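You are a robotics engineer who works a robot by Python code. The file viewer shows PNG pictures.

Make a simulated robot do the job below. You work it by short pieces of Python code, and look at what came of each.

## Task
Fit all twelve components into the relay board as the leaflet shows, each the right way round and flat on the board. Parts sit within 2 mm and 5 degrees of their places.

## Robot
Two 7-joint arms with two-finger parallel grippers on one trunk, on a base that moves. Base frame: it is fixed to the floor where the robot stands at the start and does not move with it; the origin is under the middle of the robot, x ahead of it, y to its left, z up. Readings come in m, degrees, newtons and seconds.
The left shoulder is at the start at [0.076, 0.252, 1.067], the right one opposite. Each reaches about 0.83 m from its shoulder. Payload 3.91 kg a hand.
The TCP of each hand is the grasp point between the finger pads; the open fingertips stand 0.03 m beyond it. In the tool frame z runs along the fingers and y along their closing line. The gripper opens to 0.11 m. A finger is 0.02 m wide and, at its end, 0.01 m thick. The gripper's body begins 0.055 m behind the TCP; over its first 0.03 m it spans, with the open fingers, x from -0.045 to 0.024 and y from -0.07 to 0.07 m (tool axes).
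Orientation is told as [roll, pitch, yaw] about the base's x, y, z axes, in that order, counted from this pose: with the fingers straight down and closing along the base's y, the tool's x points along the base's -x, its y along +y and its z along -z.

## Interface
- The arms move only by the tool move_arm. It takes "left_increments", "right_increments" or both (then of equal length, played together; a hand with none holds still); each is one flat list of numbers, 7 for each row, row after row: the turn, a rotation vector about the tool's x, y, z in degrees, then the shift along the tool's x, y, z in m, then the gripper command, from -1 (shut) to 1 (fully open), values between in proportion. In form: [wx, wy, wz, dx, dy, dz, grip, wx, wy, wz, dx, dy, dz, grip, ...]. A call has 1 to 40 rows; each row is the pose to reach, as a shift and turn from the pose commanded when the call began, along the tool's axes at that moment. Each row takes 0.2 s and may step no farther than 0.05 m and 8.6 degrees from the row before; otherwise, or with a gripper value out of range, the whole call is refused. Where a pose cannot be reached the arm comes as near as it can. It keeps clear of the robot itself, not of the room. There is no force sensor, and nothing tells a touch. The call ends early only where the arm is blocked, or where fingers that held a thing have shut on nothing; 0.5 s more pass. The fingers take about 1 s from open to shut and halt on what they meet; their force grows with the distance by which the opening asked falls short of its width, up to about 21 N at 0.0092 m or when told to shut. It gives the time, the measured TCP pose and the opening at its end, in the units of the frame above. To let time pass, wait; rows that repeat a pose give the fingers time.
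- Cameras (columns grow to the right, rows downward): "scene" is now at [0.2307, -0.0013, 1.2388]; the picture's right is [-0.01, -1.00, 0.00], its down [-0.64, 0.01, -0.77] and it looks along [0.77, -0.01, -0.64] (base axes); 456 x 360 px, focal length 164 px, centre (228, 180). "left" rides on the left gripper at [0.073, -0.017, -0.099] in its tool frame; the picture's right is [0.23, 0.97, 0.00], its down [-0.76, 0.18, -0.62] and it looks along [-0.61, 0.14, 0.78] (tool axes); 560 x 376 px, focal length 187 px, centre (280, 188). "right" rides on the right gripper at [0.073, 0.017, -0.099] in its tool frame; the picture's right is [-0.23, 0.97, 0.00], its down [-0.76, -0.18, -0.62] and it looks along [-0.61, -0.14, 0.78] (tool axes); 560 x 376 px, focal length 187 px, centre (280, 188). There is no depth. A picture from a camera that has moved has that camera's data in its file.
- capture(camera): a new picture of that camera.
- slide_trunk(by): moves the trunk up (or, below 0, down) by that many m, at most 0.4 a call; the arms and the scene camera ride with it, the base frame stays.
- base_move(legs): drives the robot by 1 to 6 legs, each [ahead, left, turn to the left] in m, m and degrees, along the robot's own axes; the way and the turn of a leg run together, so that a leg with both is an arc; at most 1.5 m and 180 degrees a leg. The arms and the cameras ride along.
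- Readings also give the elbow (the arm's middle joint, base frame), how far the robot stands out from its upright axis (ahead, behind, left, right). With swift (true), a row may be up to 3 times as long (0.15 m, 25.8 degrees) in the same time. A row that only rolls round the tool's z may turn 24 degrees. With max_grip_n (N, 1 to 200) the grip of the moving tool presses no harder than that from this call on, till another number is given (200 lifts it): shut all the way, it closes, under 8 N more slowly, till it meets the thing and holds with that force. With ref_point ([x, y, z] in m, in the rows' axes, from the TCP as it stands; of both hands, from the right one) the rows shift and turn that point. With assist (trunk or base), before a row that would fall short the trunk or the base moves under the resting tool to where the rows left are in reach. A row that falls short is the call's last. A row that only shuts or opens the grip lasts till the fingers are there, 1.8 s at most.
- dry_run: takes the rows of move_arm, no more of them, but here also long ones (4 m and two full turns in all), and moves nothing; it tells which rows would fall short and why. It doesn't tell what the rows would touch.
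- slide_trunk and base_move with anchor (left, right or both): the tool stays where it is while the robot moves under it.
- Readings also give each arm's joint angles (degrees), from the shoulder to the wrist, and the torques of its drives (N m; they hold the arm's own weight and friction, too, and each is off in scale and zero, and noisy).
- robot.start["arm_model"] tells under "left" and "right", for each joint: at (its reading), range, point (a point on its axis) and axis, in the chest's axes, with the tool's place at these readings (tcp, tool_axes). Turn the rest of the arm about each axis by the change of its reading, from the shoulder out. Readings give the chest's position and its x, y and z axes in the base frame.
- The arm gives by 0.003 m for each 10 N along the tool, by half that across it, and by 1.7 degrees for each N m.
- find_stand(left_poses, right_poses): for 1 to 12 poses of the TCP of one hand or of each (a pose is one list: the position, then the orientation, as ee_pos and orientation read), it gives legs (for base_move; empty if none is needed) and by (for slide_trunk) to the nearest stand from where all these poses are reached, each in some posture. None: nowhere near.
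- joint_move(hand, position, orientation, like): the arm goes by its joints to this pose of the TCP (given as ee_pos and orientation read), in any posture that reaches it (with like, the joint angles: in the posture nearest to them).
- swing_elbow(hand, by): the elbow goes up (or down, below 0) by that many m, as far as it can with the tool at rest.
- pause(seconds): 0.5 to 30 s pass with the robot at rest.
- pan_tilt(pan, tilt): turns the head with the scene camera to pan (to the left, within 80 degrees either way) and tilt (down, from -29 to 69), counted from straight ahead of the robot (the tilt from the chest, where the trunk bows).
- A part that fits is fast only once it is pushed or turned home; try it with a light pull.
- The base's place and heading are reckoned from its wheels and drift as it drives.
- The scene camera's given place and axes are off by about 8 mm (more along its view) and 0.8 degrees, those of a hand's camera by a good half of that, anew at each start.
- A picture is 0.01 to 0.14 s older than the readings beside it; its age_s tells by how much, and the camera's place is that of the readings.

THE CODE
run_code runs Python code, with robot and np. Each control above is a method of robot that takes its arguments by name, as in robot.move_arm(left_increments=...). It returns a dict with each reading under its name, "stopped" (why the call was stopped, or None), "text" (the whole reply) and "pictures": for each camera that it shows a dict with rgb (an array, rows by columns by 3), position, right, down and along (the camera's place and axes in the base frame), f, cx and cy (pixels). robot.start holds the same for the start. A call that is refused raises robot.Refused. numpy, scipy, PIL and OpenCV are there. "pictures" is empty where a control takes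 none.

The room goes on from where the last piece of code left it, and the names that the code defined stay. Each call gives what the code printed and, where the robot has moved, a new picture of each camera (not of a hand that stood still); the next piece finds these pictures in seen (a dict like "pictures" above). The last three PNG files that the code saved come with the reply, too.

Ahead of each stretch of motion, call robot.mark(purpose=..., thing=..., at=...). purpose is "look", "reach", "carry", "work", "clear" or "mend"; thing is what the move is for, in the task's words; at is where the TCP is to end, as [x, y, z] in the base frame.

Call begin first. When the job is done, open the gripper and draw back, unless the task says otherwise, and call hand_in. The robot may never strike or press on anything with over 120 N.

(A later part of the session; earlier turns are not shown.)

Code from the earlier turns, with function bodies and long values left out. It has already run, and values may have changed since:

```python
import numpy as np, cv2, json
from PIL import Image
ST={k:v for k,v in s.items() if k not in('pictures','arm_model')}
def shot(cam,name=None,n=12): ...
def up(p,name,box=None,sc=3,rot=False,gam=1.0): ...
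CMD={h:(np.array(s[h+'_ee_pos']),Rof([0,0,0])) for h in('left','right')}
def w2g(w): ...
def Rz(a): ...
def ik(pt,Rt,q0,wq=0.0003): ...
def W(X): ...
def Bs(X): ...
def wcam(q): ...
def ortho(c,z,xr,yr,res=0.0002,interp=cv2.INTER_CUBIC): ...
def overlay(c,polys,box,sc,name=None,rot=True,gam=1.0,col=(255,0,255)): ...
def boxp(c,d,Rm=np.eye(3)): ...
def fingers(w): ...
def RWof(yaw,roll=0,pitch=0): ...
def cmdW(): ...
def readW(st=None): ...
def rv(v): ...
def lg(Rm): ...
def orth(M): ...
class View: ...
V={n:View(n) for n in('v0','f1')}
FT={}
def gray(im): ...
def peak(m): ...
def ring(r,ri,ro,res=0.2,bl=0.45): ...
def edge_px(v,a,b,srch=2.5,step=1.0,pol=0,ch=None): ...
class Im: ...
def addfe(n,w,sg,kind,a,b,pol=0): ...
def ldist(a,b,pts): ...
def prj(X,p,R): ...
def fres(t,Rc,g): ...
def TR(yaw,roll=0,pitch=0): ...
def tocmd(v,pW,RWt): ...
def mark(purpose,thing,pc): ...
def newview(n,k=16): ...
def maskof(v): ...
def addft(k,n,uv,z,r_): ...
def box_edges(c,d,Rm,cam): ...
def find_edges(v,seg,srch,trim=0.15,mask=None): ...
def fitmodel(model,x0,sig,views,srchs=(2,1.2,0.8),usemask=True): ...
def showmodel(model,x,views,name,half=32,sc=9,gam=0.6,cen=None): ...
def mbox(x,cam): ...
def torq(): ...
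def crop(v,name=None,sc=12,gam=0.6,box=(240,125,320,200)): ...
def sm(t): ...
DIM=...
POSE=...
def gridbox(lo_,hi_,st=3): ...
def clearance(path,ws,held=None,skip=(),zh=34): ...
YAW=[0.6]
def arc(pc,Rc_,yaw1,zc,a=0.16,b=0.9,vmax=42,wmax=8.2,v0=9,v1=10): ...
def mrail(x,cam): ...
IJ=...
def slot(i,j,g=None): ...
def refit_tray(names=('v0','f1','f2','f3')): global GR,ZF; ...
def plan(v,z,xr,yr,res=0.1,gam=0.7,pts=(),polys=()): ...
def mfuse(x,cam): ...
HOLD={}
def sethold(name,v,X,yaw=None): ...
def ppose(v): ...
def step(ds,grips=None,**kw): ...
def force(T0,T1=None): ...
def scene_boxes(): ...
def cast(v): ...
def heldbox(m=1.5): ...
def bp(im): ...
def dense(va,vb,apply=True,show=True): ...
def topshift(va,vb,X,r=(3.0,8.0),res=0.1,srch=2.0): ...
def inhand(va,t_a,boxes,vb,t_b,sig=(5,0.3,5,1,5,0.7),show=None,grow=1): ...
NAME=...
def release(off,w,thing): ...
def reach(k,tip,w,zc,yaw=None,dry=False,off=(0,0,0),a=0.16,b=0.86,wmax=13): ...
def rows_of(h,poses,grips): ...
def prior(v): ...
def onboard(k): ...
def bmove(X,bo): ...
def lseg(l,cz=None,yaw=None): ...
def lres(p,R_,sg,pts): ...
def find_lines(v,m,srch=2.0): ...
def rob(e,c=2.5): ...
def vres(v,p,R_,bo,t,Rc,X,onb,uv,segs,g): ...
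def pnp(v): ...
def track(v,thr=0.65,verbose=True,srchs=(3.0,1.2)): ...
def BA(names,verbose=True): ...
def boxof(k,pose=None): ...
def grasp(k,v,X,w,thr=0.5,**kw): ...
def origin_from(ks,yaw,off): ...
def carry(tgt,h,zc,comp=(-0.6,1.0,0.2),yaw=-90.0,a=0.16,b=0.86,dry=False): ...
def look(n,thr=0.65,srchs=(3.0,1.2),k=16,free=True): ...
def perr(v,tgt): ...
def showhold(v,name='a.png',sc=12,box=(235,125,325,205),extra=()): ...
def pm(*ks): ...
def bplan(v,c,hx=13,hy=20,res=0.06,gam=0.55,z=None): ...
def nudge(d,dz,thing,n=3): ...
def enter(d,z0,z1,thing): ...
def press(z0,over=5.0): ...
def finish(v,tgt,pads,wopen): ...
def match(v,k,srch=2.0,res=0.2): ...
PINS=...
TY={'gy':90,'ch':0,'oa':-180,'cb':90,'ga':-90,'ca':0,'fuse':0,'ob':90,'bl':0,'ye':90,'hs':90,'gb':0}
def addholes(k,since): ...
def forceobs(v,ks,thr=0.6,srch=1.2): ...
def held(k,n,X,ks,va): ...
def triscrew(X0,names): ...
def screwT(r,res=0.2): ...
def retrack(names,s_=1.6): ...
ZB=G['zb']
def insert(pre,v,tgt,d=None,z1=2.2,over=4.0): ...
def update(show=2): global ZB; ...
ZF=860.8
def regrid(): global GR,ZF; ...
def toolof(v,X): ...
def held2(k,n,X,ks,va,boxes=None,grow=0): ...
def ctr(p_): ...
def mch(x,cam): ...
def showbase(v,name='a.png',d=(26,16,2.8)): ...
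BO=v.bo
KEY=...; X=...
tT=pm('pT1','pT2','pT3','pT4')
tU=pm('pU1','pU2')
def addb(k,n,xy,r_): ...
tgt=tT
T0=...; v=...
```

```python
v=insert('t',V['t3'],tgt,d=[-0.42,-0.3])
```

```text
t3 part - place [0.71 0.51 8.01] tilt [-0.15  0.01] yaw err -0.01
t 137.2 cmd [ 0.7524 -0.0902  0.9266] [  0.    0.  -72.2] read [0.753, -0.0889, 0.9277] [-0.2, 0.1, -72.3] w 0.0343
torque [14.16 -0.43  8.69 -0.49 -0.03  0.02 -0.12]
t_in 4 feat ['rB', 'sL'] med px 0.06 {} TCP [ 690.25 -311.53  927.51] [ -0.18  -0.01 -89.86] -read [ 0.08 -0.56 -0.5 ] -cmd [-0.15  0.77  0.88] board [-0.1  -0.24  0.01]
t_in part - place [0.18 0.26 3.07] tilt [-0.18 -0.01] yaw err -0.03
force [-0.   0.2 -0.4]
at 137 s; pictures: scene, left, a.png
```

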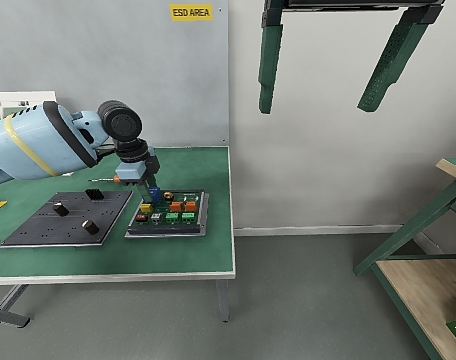

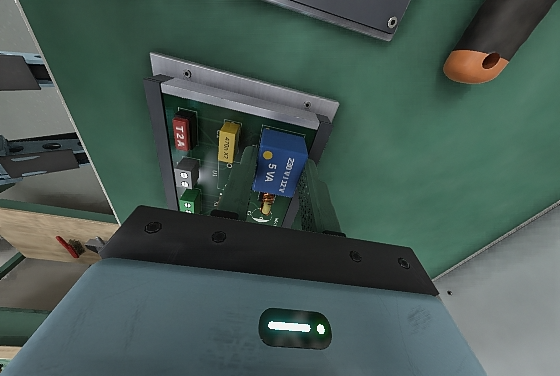

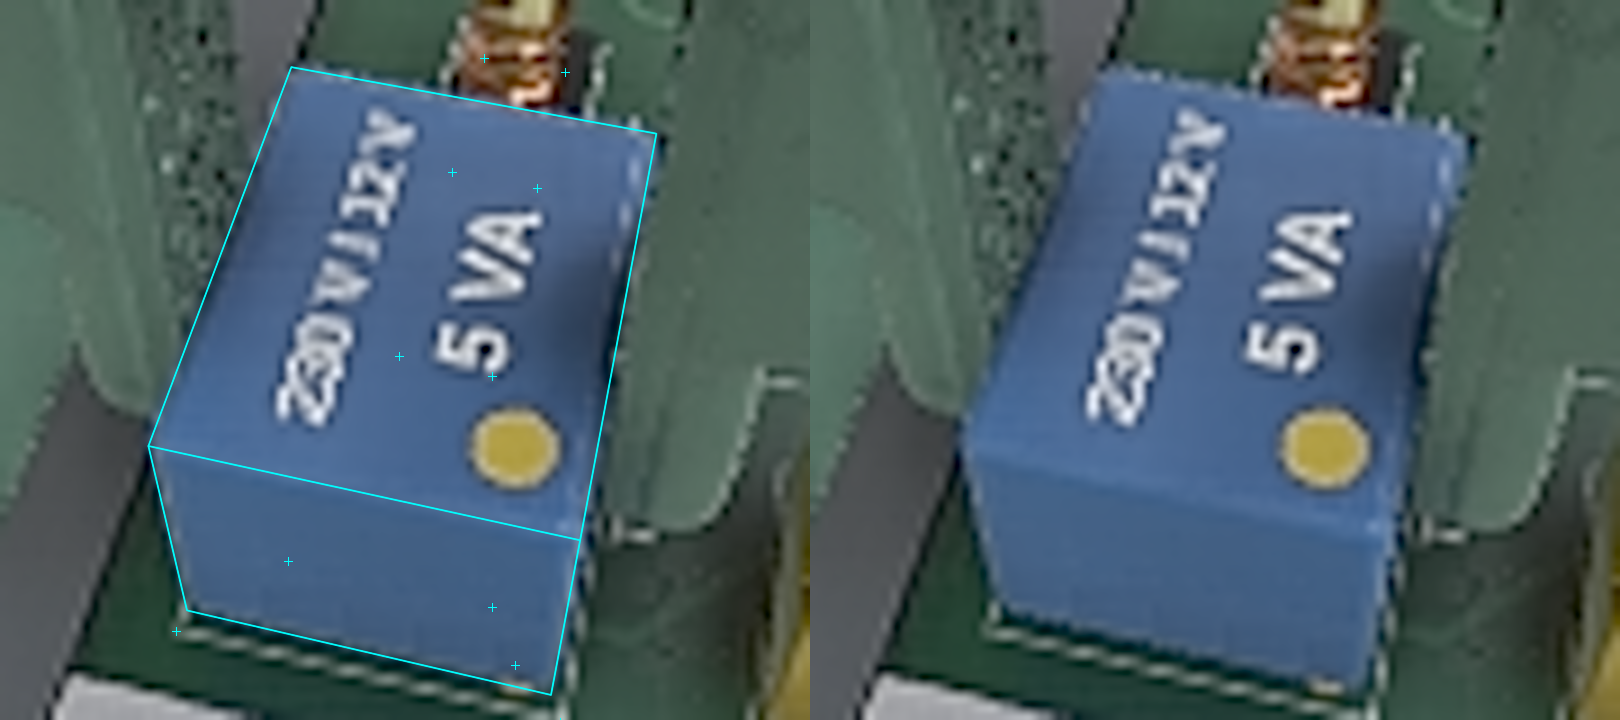

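```python
step([[0,0,-1.1],[0,0,-2.1]]);v=look('t_in2',free=False);dense(V['t_in'],v);e,o=perr(v,tgt);print(force(T0))
if e[2]<1.9:
    press(e[2]-0.5,4);v=look('t_home',free=False);dense(V['t_in2'],v);perr(v,tgt);print(force(T0))
showhold(v,box=(225,110,345,215),sc=10)
```

```text
t 137.8 cmd [ 0.7524 -0.0902  0.9245] [  0.    0.  -72.2] read [0.7513, -0.0897, 0.9249] [-0.1, 0.0, -72.3] w 0.0343
torque [14.29 -1.7   8.68 -1.01 -0.02 -0.09 -0.12]
t_in2 3 feat ['rB', 'sL'] med px 0.06 {} TCP [ 689.45 -311.53  924.57] [ -0.05  -0.03 -89.82] -read [-0.68 -0.24 -0.39] -cmd [-0.94  0.77  0.04] board [0. 0. 0.]
  dense t_in t_in2 19156 rms 0.024 TCP-cmd [-0.88  0.94  0.15]
t_in2 part - place [-0.67  0.1   0.24] tilt [-0.18 -0.14] yaw err 0.02
[ 2.  -1.7 -1. ]
t 138.6 cmd [ 0.7524 -0.0902  0.9208] [  0.    0.  -72.2] read [0.7513, -0.0898, 0.9247] [0.1, 0.1, -72.3] w 0.0343
torque [11.55 -1.57  6.6  -0.8  -0.06  0.19 -0.14]
t_home 3 feat ['rB', 'sL'] med px 0.1 {} TCP [ 689.34 -311.58  924.63] [  0.12   0.1  -89.8 ] -read [ 0.1  -0.75 -0.15] -cmd [-1.06  0.72  3.85] board [0. 0. 0.]
  dense t_in2 t_home 19580 rms 0.016 TCP-cmd [-0.92  0.81  3.74]
t_home part - place [-0.6   0.09  0.09] tilt [-0.05  0.03] yaw err 0.03
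[ 2.1 -1.6 -6.9]
at 139 s; pictures: scene, left, a.png
```

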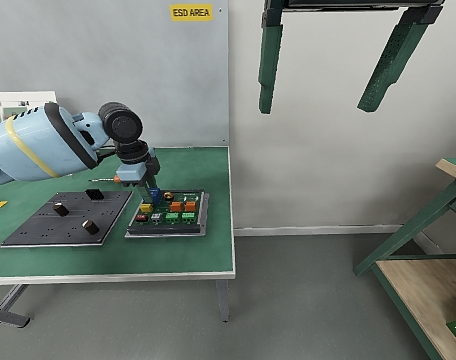

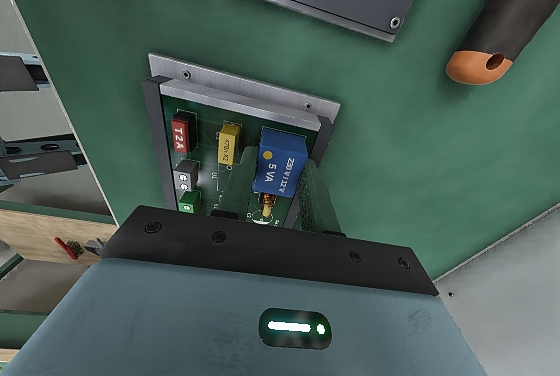

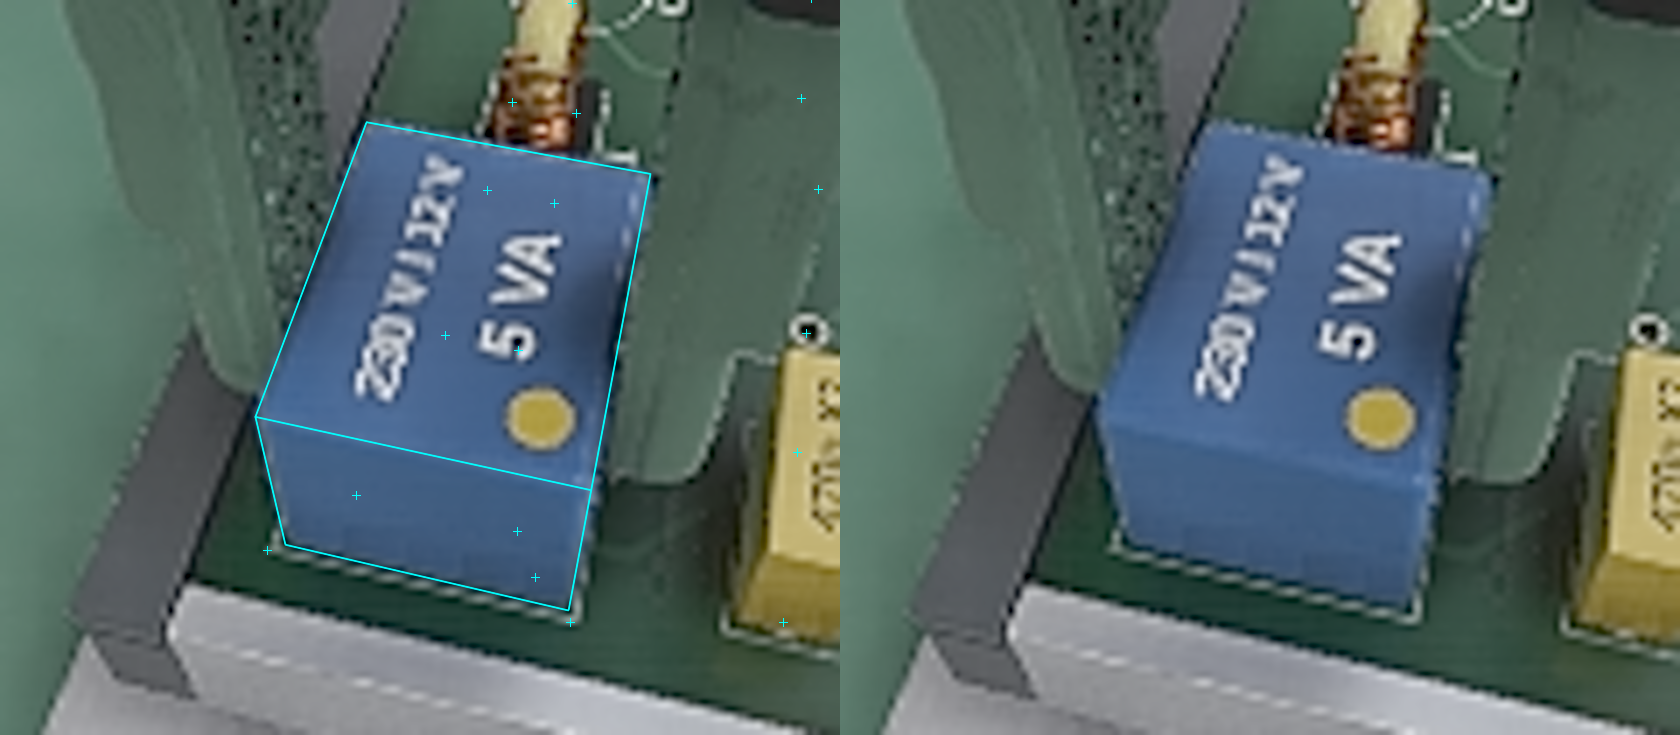

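```python
perr(V['t_home'],tgt)
finish(V['t_home'],tgt,('pT1','pT2','pT3','pT4','ydot','b_Tfl','b_Tbl'),41); v=look('t6'); addholes('bl',135); print(v.bo, ST['left_width'], v.tcp(), YAW, TY, POSE)
```

```text
t_home part - place [-0.6   0.09  0.09] tilt [-0.05  0.03] yaw err 0.03
t 139.3 cmd [ 0.7524 -0.0902  0.9245] [  0.    0.  -72.2] read [0.7513, -0.0899, 0.9246] [0.1, 0.1, -72.3] w 0.0403
torque [13.89 -0.68  8.39 -0.94  0.06 -0.02 -0.16]
t6 3 feat ['rB', 'sL'] med px 0.06 {} TCP [ 689.28 -311.66  924.43] [  0.11   0.12 -89.82] -read [ 0.05 -0.68 -0.29] -cmd [-1.12  0.64 -0.1 ] board [0. 0. 0.]
[0. 0. 0.] 0.0403 (array([ 689.2769, -311.6606,  924.4304]), array([[-0.0031,  1.    ,  0.0019],
       [ 1.    ,  0.0031,  0.0022],
       [ 0.0022,  0.0019, -1.    ]])) [-89.85] {'gy': 90, 'ch': 0, 'oa': -180, 'cb': 90, 'ga': -90, 'ca': 0, 'fuse': 0, 'ob': 90, 'bl': 0, 'ye': -90, 'hs': 90, 'gb': 0} {'gy': (array([ 613.5109, -347.4521,  877.5143]), -90), 'ch': (array([ 690.219 , -358.8159,  878.408 ]), -90), 'oa': (array([ 648.3755, -391.3217,  878.0579]), -90), 'cb': (array([ 593.4914, -181.9249,  861.0066]), 90), 'ga': (array([ 613.5377, -389.4231,  877.796 ]), -90), 'ca': (array([655.1862, -57.8191, 861.0066]), 0), 'fuse': (array([ 613.5369, -308.2085,  876.5001]), -90), 'ob': (array([ 648.5019, -431.3007,  878.3152]), -90), 'bl': (array([ 690.0685, -311.6876,  878.458 ]), -90), 'ye': (array([ 648.1779, -307.1241,  878.1006]), -90), 'hs': (array([ 717.3106, -119.6572,  861.0066]), 90), 'gb': (array([ 613.3739, -431.8076,  878.0221]), -90)}
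at 139 s; pictures: scene, left
```

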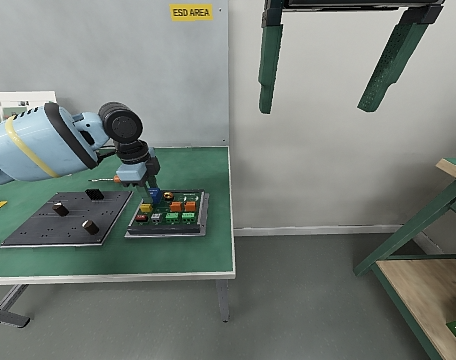

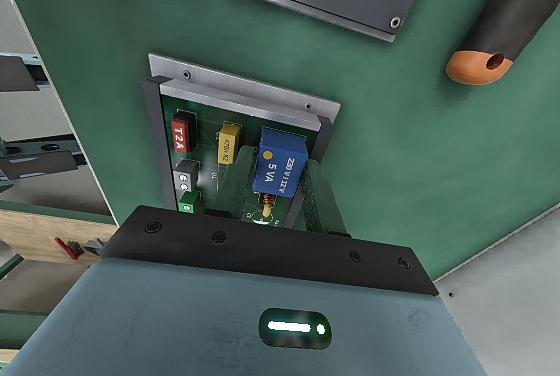

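```python
X=slot(2,2);print(X)
rows=[]
for n in V:
    v=V[n];uv=v.pr(X+[0,0,15]);d=np.linalg.norm(v.p-X)
    if 25<uv[0]<535 and 25<uv[1]<230 and d<260: print(n,uv.round(),round(d),(v.p-X).round())
ims=[]
for n in ['v0','f1','a1','b1','y1','o1','p1','t1']:
    v=V[n];c=v.pr(X+[0,0,15]).round().astype(int);c=np.clip(c,40,[520,336]);ims.append(up(v.img,None,(c[0]-40,c[1]-40,c[0]+40,c[1]+40),5,True,0.45))
Image.fromarray(np.vstack([np.hstack(ims[:4]),np.hstack(ims[4:])])).save('a.png')
v=V['b6'];Image.fromarray(np.hstack([bplan(V[n],pm('pU1','pU2'),hx=18,hy=24,res=0.08) for n in('b6','y3')])).save('b.png')
print(FT['pU1']['X'],FT['pU2']['X'])
```

```text
[ 717.3106 -119.6572  861.0066]
f1 [266. 181.] 252 [-143.  -15.  207.]
f2 [264. 221.] 197 [-140.  -18.  138.]
f3 [264. 223.] 196 [-140.  -17.  135.]
b1 [353. 182.] 179 [-77. -81. 139.]
b2 [350. 183.] 178 [-78. -79. 139.]
y1 [264. 220.] 200 [-16. 142. 140.]
y2 [265. 219.] 199 [-17. 141. 140.]
p1 [200. 207.] 205 [ -45. -140.  142.]
p2 [200. 207.] 204 [ -45. -140.  142.]
t1 [114. 130.] 198 [-80. 105. 148.]
t2 [112. 128.] 199 [-79. 107. 148.]
[ 648.1077 -336.0917  878.4598] [ 648.1637 -361.5346  878.4609]
at 139 s; pictures: a.png, b.png
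```

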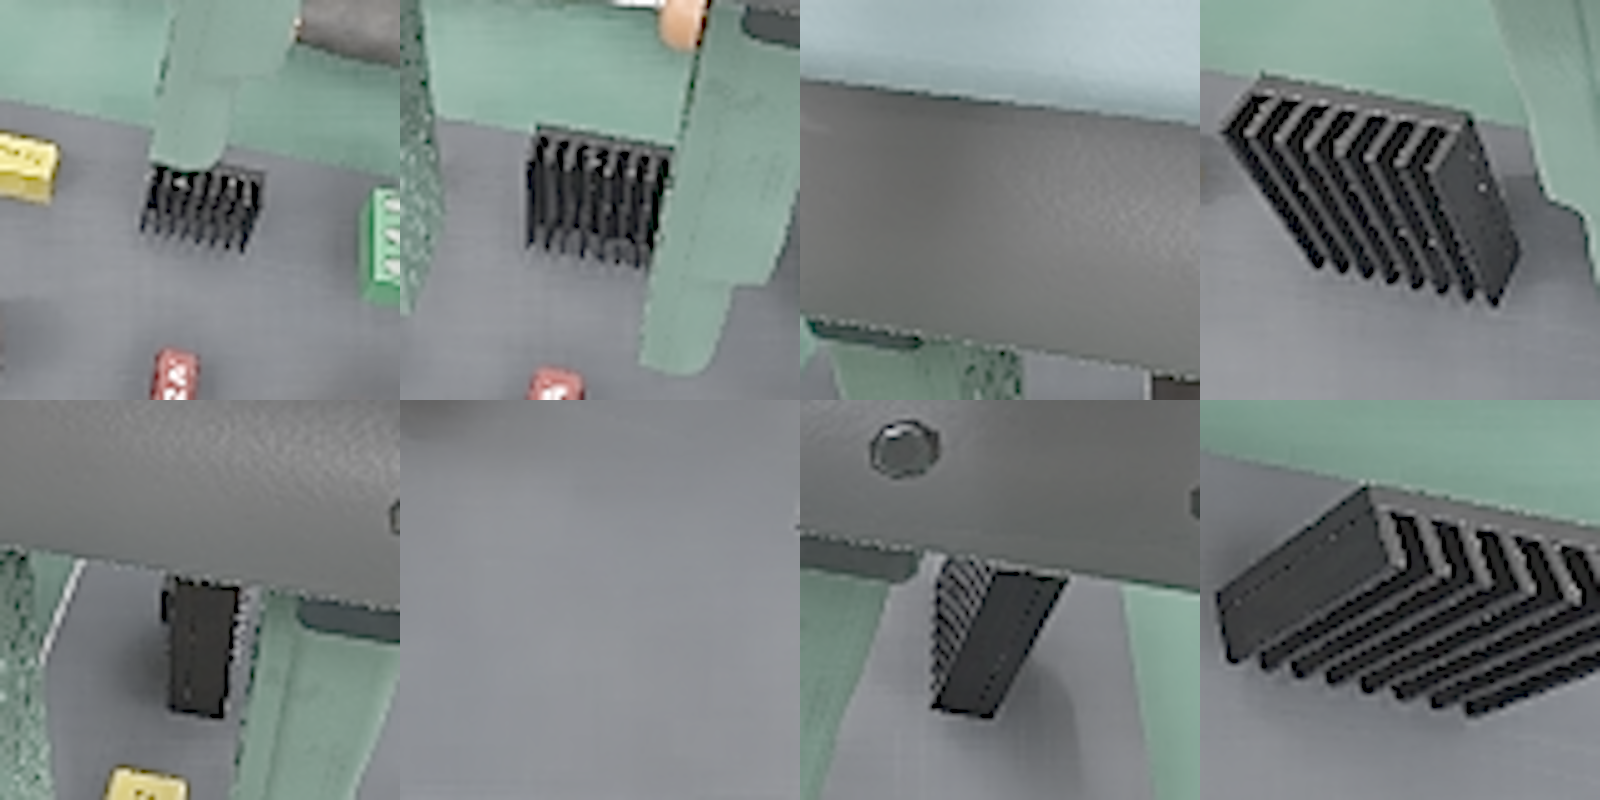

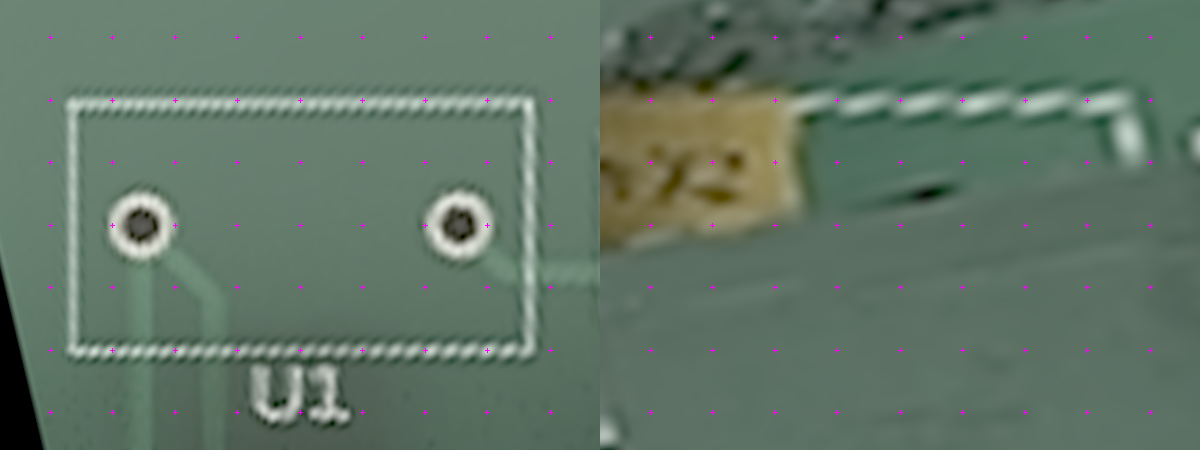

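```python
vs=[V[n] for n in('b1','t1','y1','p1')]
x0=[X[0]-2.3,X[1],ZF,90,34.6,13,31]
x,sd=fitmodel(mbox,x0,[3,3,.1,2,3,3,3],vs,usemask=False);print(x.round(2),sd.round(2),(x[:3]-X).round(2))
a=showmodel(mbox,x,vs[:2],None,half=36,sc=10,gam=0.45);b=showmodel(mbox,x,vs[2:],None,half=36,sc=10,gam=0.45)
Image.fromarray(np.vstack([a,b])).save('a.png')
```

```text
[ 714.44 -119.65  861.07   90.35   34.66   11.59   32.17] [0.03 0.04 0.07 0.1  0.08 0.05 0.09] [-2.87  0.01  0.07]
at 139 s; pictures: a.png
```

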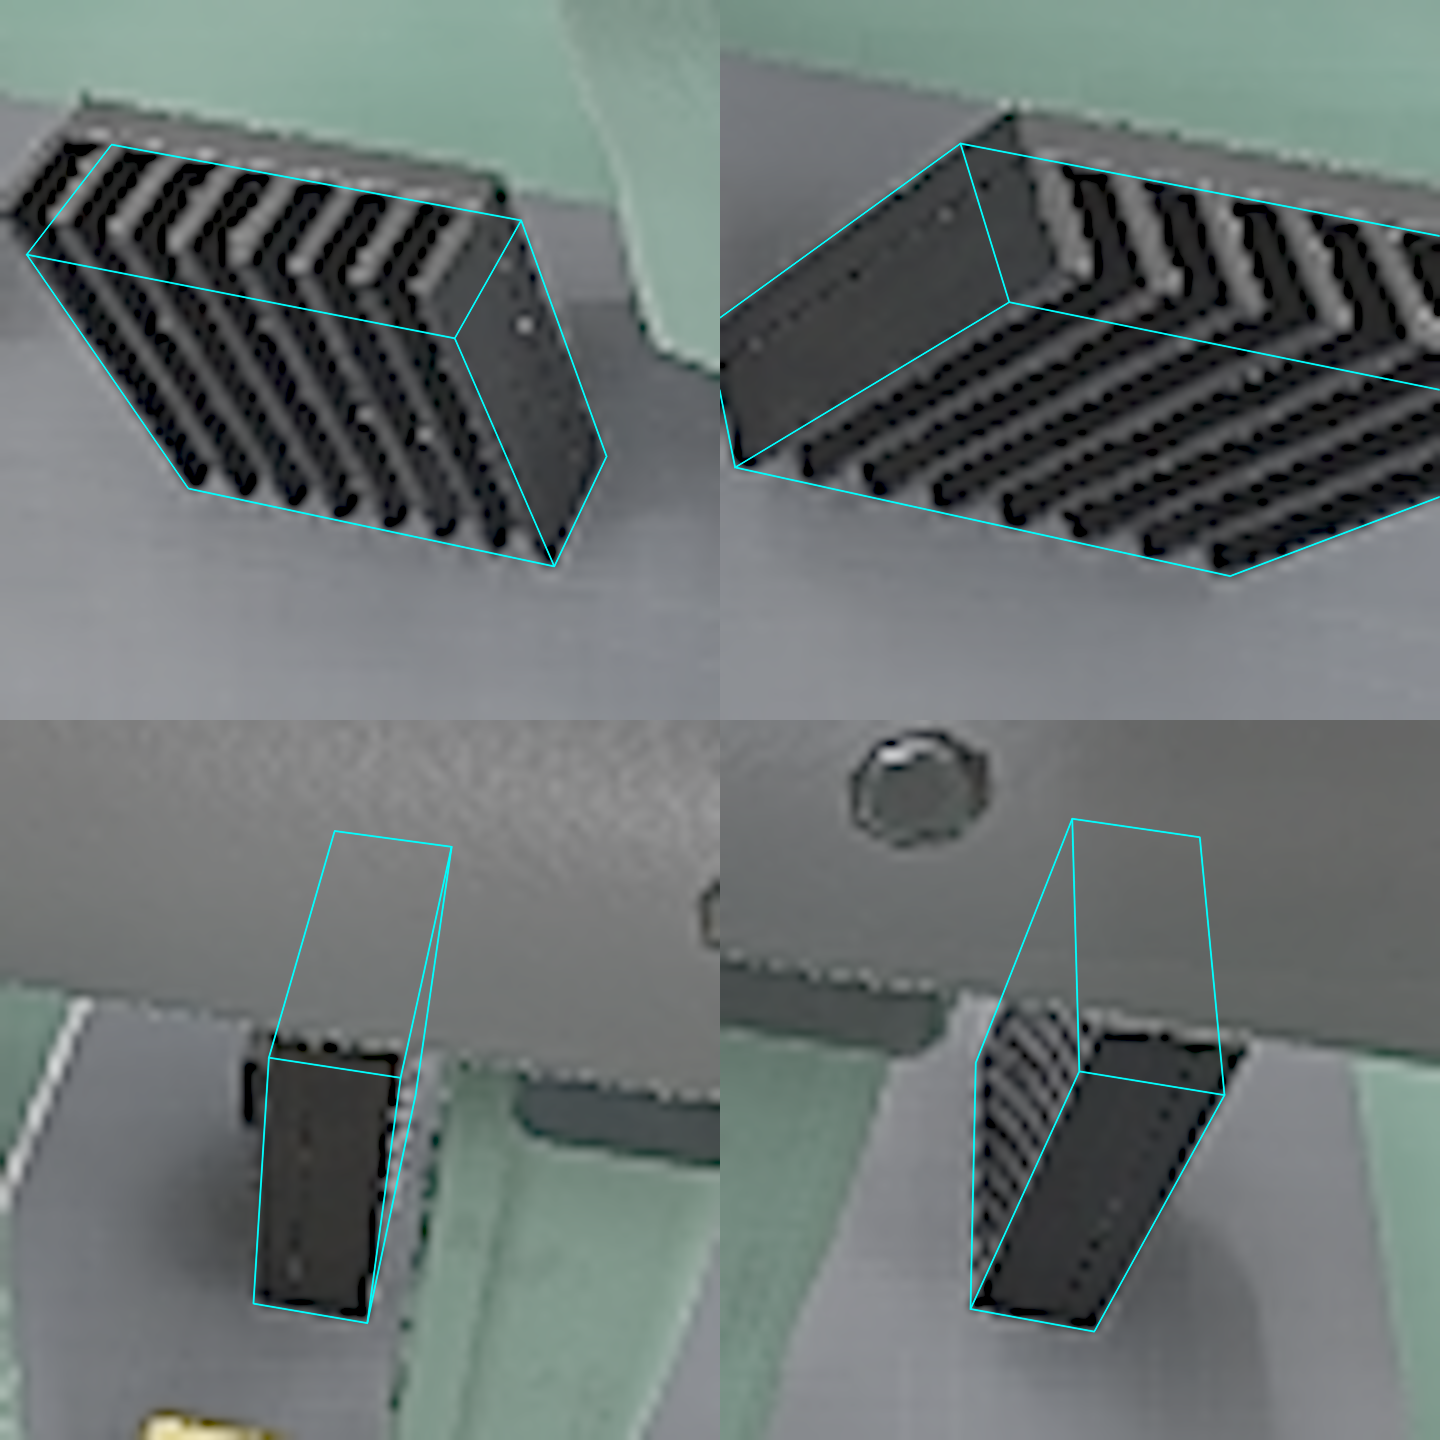

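```python
x0=[X[0]-2.87,X[1],ZF,90,34.6,11.6,38.5]
x,sd=fitmodel(mbox,x0,[3,3,.1,2,3,3,3],vs,usemask=True);print(x.round(2),sd.round(2),(x[:3]-X).round(2))
XH=x.copy()
def mhs(x,cam):
    return mbox(x,cam)+[(s_,True) for s_,vis in box_edges(np.array([x[0]+5.8+2.5,x[1],ZF+11]),np.array([10.,5,10]),Rz(90),cam)]
a=showmodel(mbox,x,vs[:2],None,half=36,sc=10,gam=0.45);b=showmodel(mhs,x,[V['y1'],V['y2']],None,half=24,sc=15,gam=0.45)
Image.fromarray(np.vstack([a,b])).save('a.png')
ims=[]
for n in V:
    v=V[n];uv=v.pr(X+[0,0,15]);d=np.linalg.norm(v.p-X)
    if 10<uv[0]<550 and 10<uv[1]<366 and (v.p-X)[0]>-20 and not maskof(v)[int(uv[1]),int(uv[0])]: print(n,uv.round(),round(d),(v.p-X).round())
```

```text
[ 714.41 -119.65  861.11   90.38   34.64   11.68   37.5 ] [0.02 0.03 0.07 0.09 0.06 0.04 0.08] [-2.9   0.01  0.1 ]
y1 [264. 220.] 200 [-16. 142. 140.]
at 139 s; pictures: a.png
```

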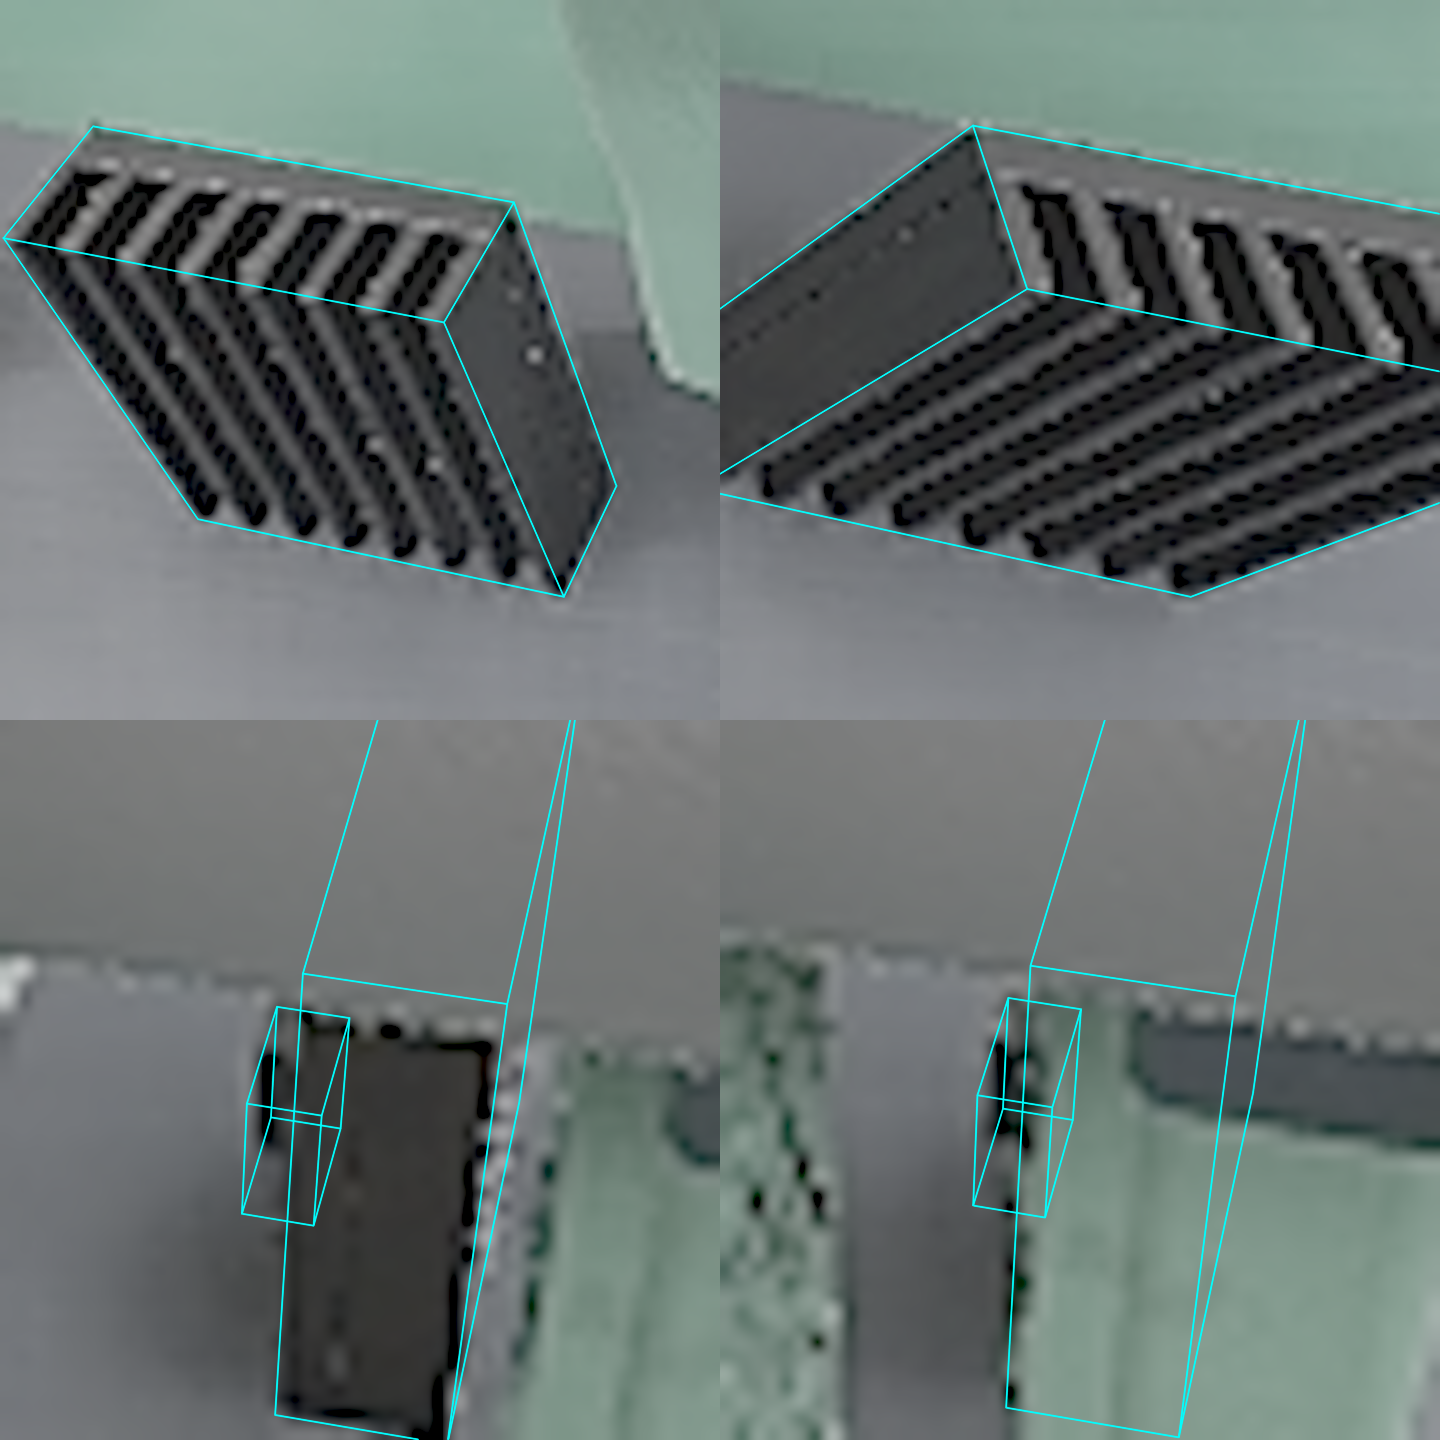

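```python
DIM['hs']=(34.6,17.6,37.5);PINS['hs']=[(-12.7,0),(12.7,0)]
ok=reach('hs',tip=9,w=33,zc=968,yaw=90.3,off=(-0.9,0,-0.3),wmax=8.2,dry=True)
ok=reach('hs',tip=9,w=33,zc=968,yaw=90.3,off=(-0.9,0,-0.3),wmax=8.2)
v=look('h1');
def mhs(x,cam): return mbox(x,cam)
showmodel(mhs,XH,[v],'a.png',half=50,sc=10,gam=0.45);
```

```text
28 rows; clearance {'bl': 2.6, 'ye': 6.0, 'hs': 6.7} every row is in reach
28 rows; clearance {'bl': 2.6, 'ye': 6.0, 'hs': 6.7} every row is in reach
t 145.2 cmd [0.7192 0.1013 0.8997] [  0.     0.   107.95] read [0.7188, 0.1009, 0.8999] [0.1, 0.0, 107.9] w 0.0327
[126.7, 54.0, -93.2, 76.8, 92.5, -91.3, 113.2]
h1 22 feat ['tF', 'tB', 'tR'] med px 0.18 {} TCP [ 716.77 -119.79  900.47] [ 0.08 -0.06 90.35] -read [-0.12 -0.38  0.07] -cmd [ 0.36 -0.13  0.76] board [0. 0. 0.]
at 145 s; pictures: scene, left, a.png
```

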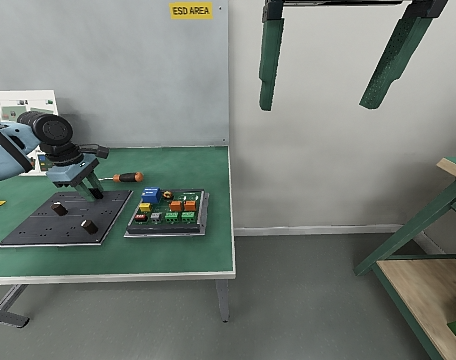

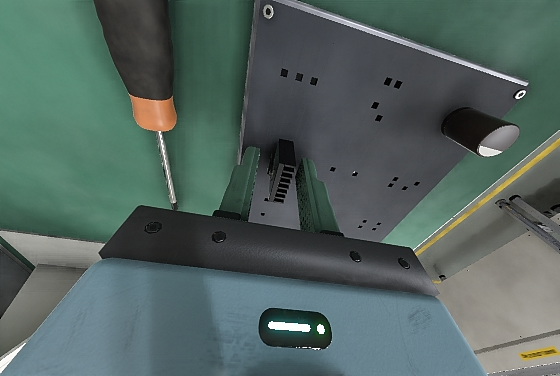

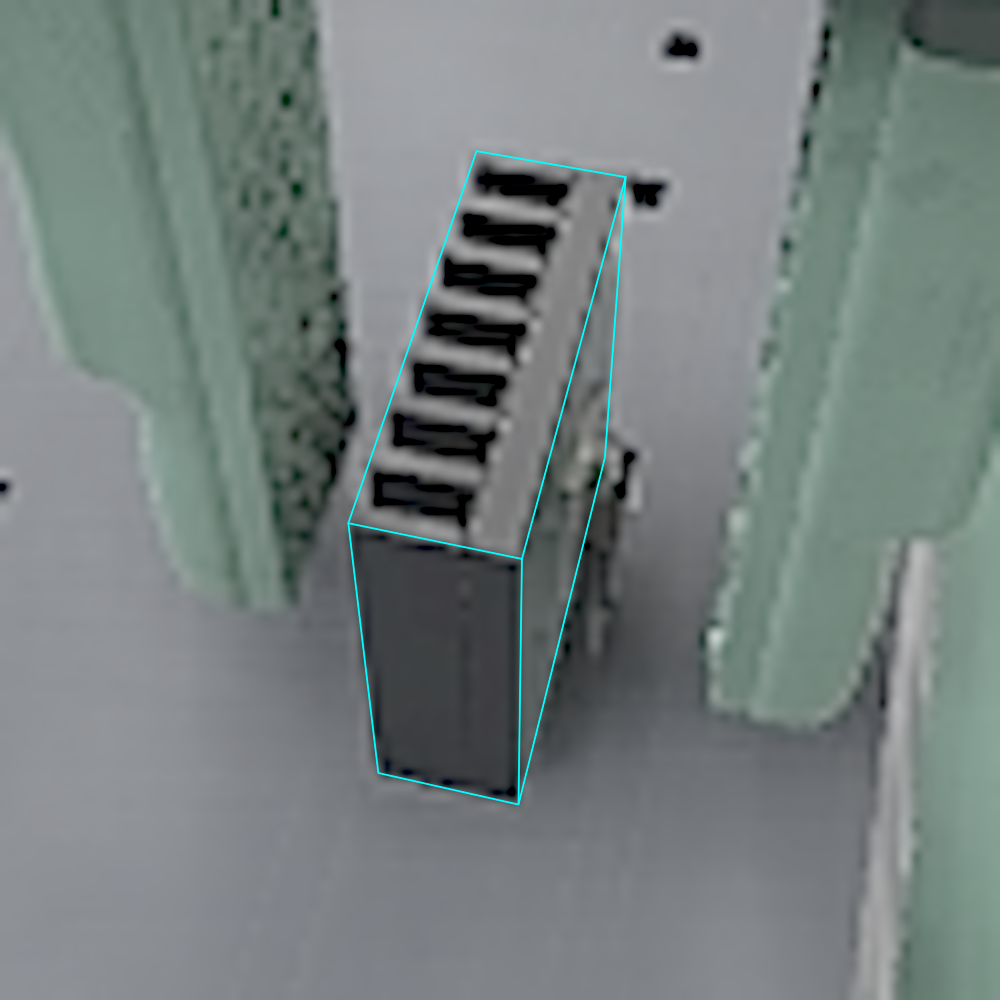

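```python
KEY+=['h1'];update();regrid();X=slot(*IJ['hs']);print(X,V['h1'].tcp()[0])
vs=[V[n] for n in('b1','t1','y1','p1','h1')]
x,sd=fitmodel(mbox,XH,[3,3,.1,2,3,3,3],vs,usemask=True);print(x.round(2),sd.round(2),(x[:3]-X).round(2));XH=x.copy()
v=V['h1'];ims=[]
for th in(3.5,4.5,5.8):
    segs=[s_ for s_,vis in box_edges(np.array([x[0]+5.84+th/2,x[1],ZF+16.5]),np.array([10.,th,9]),Rz(90),v.p) if vis]
    ims.append(overlay(v.cam(),segs,(258,148,286,188),18,gam=.5,col=(0,255,255)))
Image.fromarray(np.hstack(ims)).save('a.png')
```

```text
HE t [  78.97  -17.09 -102.11] [0.13 0.1  0.27] rot [ 0.029 -0.445 -0.328]
{'hw': 9.88, 'dl': 0.54, 'tap': -0.52, 'zb': 878.53, 't': 0.17, 'b': 0.14, 'T': 0.2} {'tF': [562.4, 861.0], 'tB': [748.2, 861.0], 'tL': [35.1, 861.0], 'tR': [-212.7, 860.9], 'rB': [728.1, 880.1], 'rF': [584.3, 880.2], 'sL': [-283.1, 880.8]}
t1 16 px 0.11 lines 0.19 tcp-read [-0.12  0.6  -0.06] [0.02 0.01 0.01] tcp-cmd [-0.7  -0.45  0.69] board [0. 0. 0.]
h1 22 px 0.09 lines 0.05 tcp-read [-0.12 -0.3  -0.06] [ 0.06 -0.01 -0.  ] tcp-cmd [ 0.36 -0.05  0.63] board [0. 0. 0.]
grid [655.3252 -88.8491  61.97     0.1708] 860.9650186362602 rms 0.09 max 0.38
[ 717.3873 -119.6492  860.965 ] [ 716.7725 -119.7035  900.3397]
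[ 714.4  -119.64  861.11   90.31   34.66   11.64   37.51] [0.02 0.03 0.06 0.08 0.05 0.04 0.07] [-2.99  0.01  0.15]
at 145 s; pictures: a.png
```

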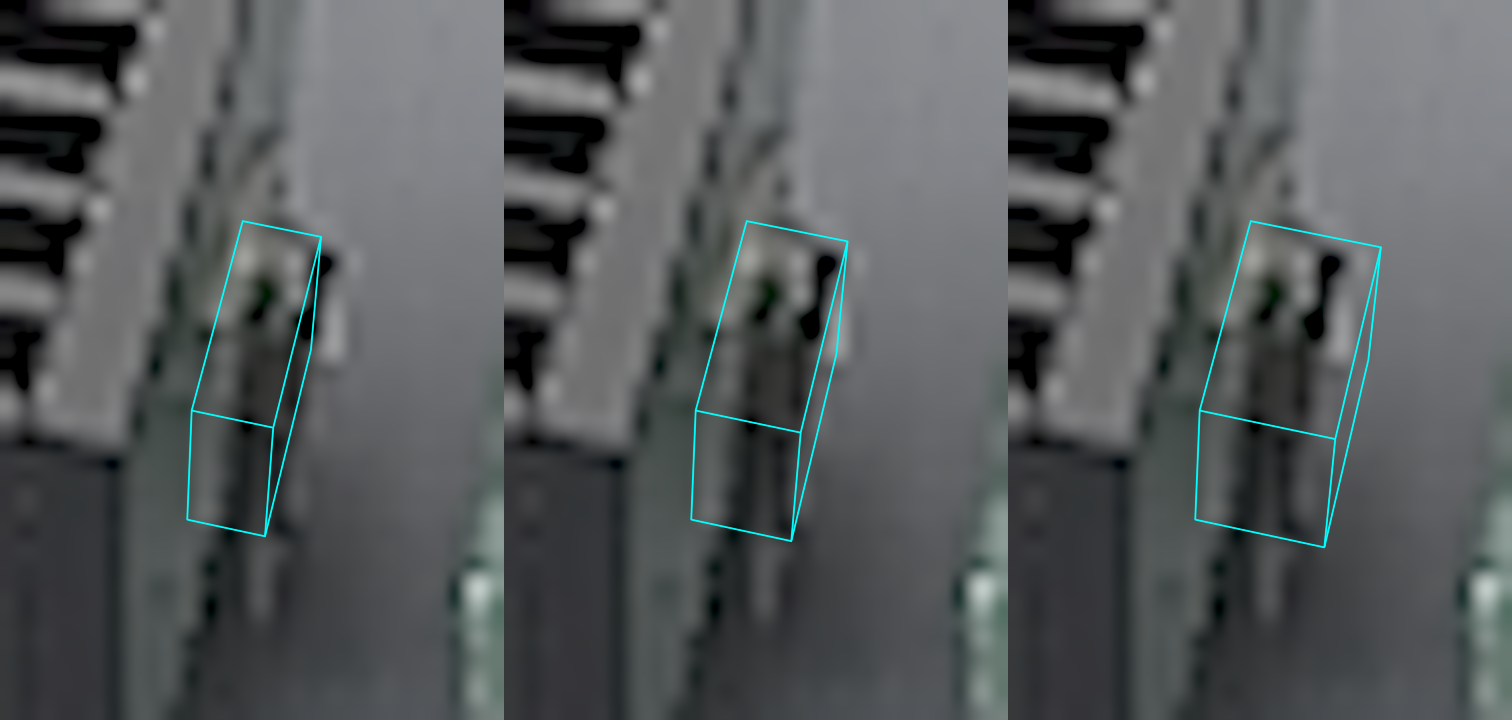

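```python
mark('reach',NAME['hs'],CMD['left'][0]);T0=torq()
r=step([[0,0,0]],[w2g(0.0135)]);w=ST['left_width']*1000;print(w,force(T0))
if w>15:
    r=step([[0,0,0]],[-1.0]);print(ST['left_width']*1000,force(T0))
va=V['h1'];HOLD.update(name='hs',t=toolof(va,X));v=look('h2',free=False);dense(va,v);sethold('hs',v,X)
showmodel(mhs,XH,[v],'a.png',half=50,sc=10,gam=0.45);
```

```text
t 145.8 cmd [0.7192 0.1013 0.8997] [  0.     0.   107.95] read [0.7188, 0.1008, 0.9] [0.1, 0.0, 107.9] w 0.0161
torque [12.91 -1.76  7.83 -0.82  0.02 -0.02 -0.12]
16.1 [ 1.5 -0.2 -1.2]
t 146.4 cmd [0.7192 0.1013 0.8997] [  0.     0.   107.95] read [0.7188, 0.1009, 0.9] [0.1, 0.0, 107.9] w 0.0157
torque [13.11 -1.49  7.81 -0.65  0.03  0.   -0.12]
15.7 [ 0.8 -0.  -0.7]
h2 20 feat ['tF', 'tB', 'tR'] med px 0.06 {} TCP [ 716.8  -119.72  900.42] [ 0.08  0.01 90.36] -read [-0.05 -0.28 -0.13] -cmd [ 0.39 -0.06  0.71] board [0. 0. 0.]
  dense h1 h2 22681 rms 0.012 TCP-cmd [ 0.35 -0.08  0.75]
hold {'name': 'hs', 't': array([-0.068 , -0.6569, 39.4939]), 'dyaw': 0.0}
at 146 s; pictures: scene, left, a.png
```

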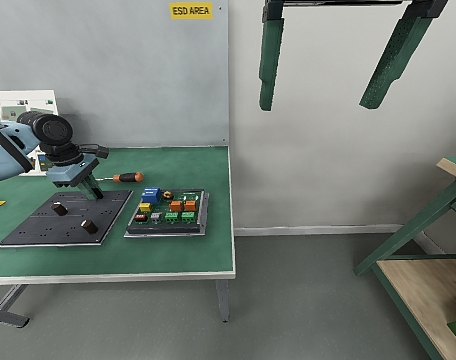

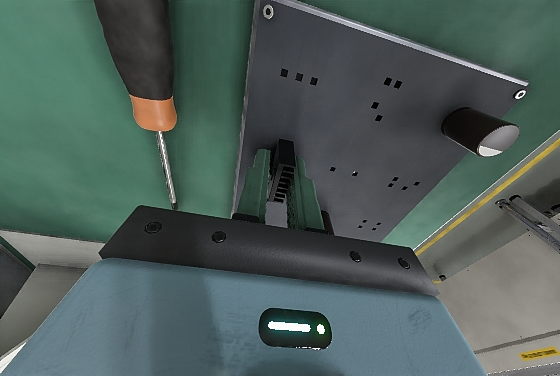

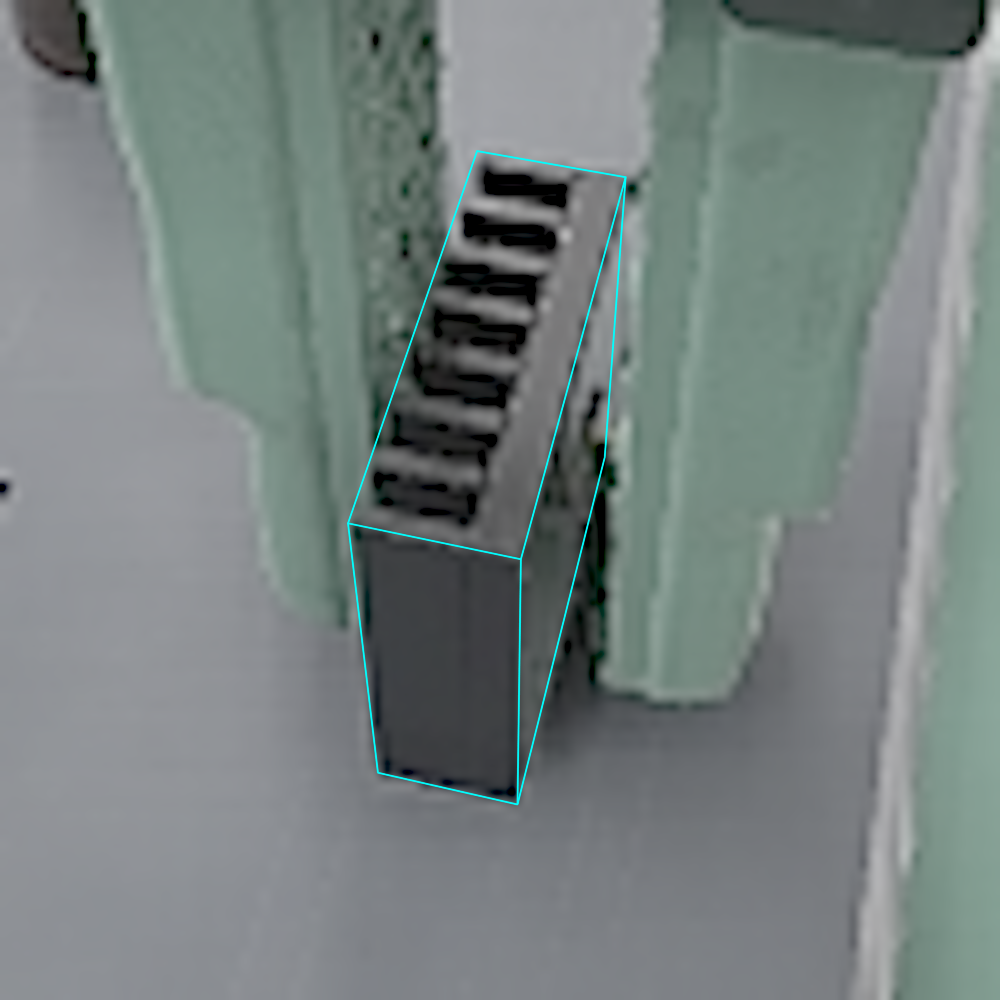

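```python
sg=[1,1,.01,.01,.01,.01,.01]
xa,_=fitmodel(mbox,XH,sg,[V['h1']],usemask=False);xb,_=fitmodel(mbox,XH,sg,[V['h2']],usemask=False);print((xa-XH).round(2),(xb-XH).round(2))
tgt=tU=pm('pU1','pU2');print(tgt,BO)
if carry(bmove(tgt,BO),7.0,978,comp=(-1.2,0.7,0.3),yaw=-89.8):
    T0=torq();v=look('h3');perr(v,tgt);showhold(v)
```

```text
[-0.02 -0.01  0.   -0.    0.   -0.    0.  ] [ 0.2  -0.03  0.   -0.    0.    0.    0.  ]
[ 648.1238 -348.7479  878.5295] [-0.2748 -0.1634  0.0493]
29 rows; clearance {'gy': 11.5, 'ch': 11.7, 'oa': 10.0, 'ga': 18.6, 'bl': 9.1, 'ye': 12.1} every row is in reach
t 152.6 cmd [ 0.7247 -0.138   0.9247] [  0.     0.   -72.15] read [0.7244, -0.1386, 0.9236] [-0.1, 0.0, -72.2] w 0.0156
[13.24 -1.65  8.21 -0.67  0.01 -0.01 -0.08] [125.2, 39.2, -86.2, 100.9, 93.7, -95.3, -27.7]
h3 2 feat ['rB', 'sL'] med px 0.13 {} TCP [ 648.01 -349.14  924.44] [ -0.1   -0.02 -89.75] -read [-0.35 -0.06  0.45] -cmd [-1.68  0.41 -0.28] board [0. 0. 0.]
h3 part - place [-0.84 -0.48  6.42] tilt [-0.1  -0.02] yaw err 0.09
at 153 s; pictures: scene, left, a.png
```

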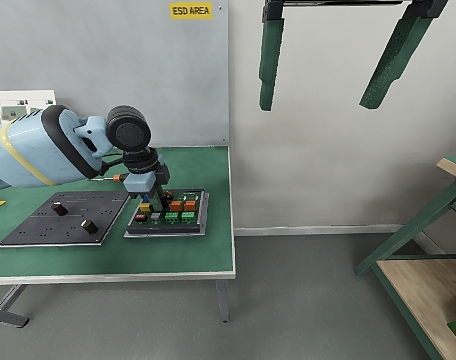

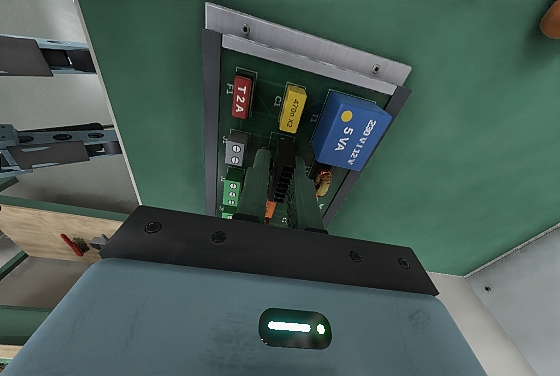

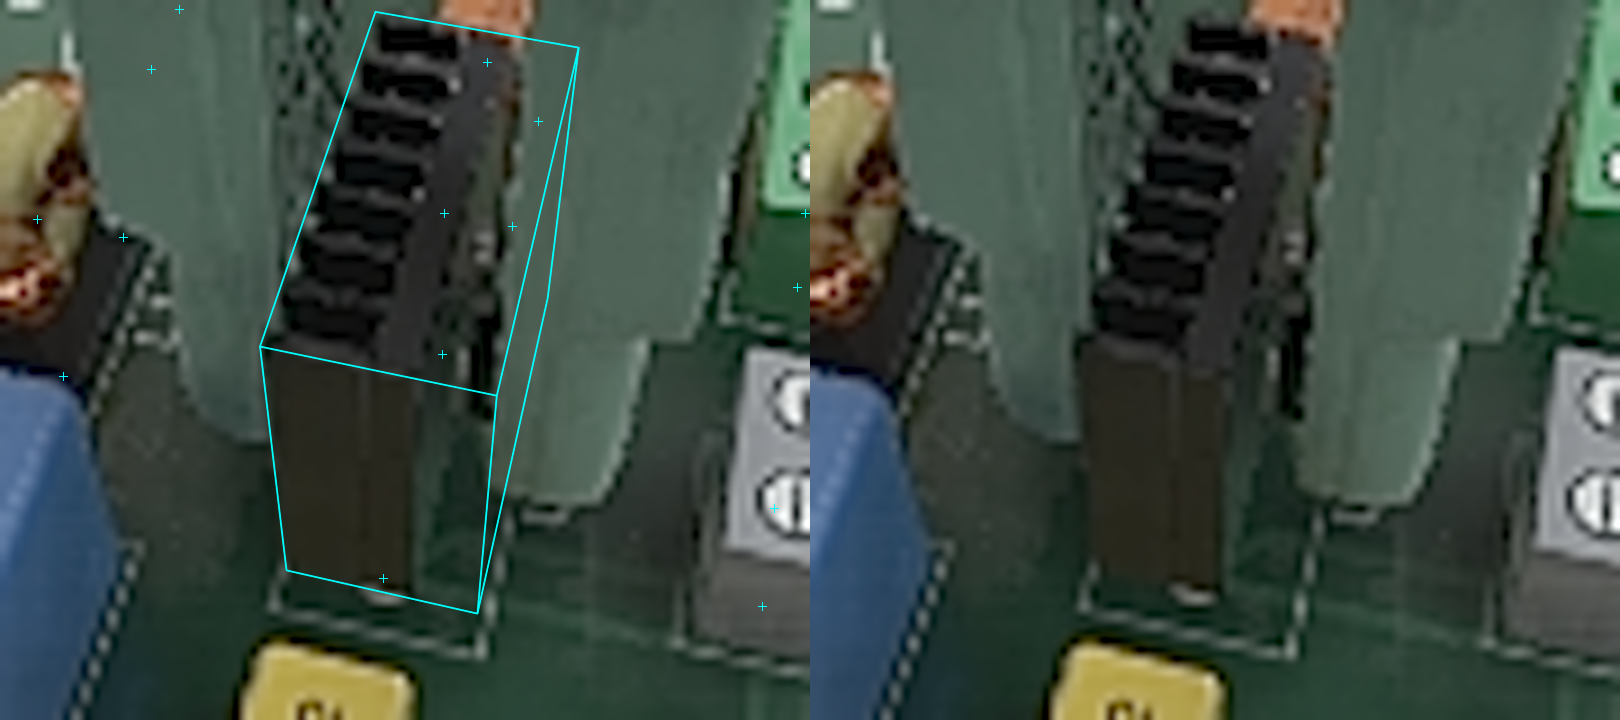

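```python
HOLD['t'][1]-=0.2
v=V['h3']
Image.fromarray(np.vstack([bplan(V[n],tU+[-10,22,0],hx=26,hy=40,res=0.08) for n in('b6','h3')])).save('b.png')
```

```text
at 153 s; pictures: b.png
```

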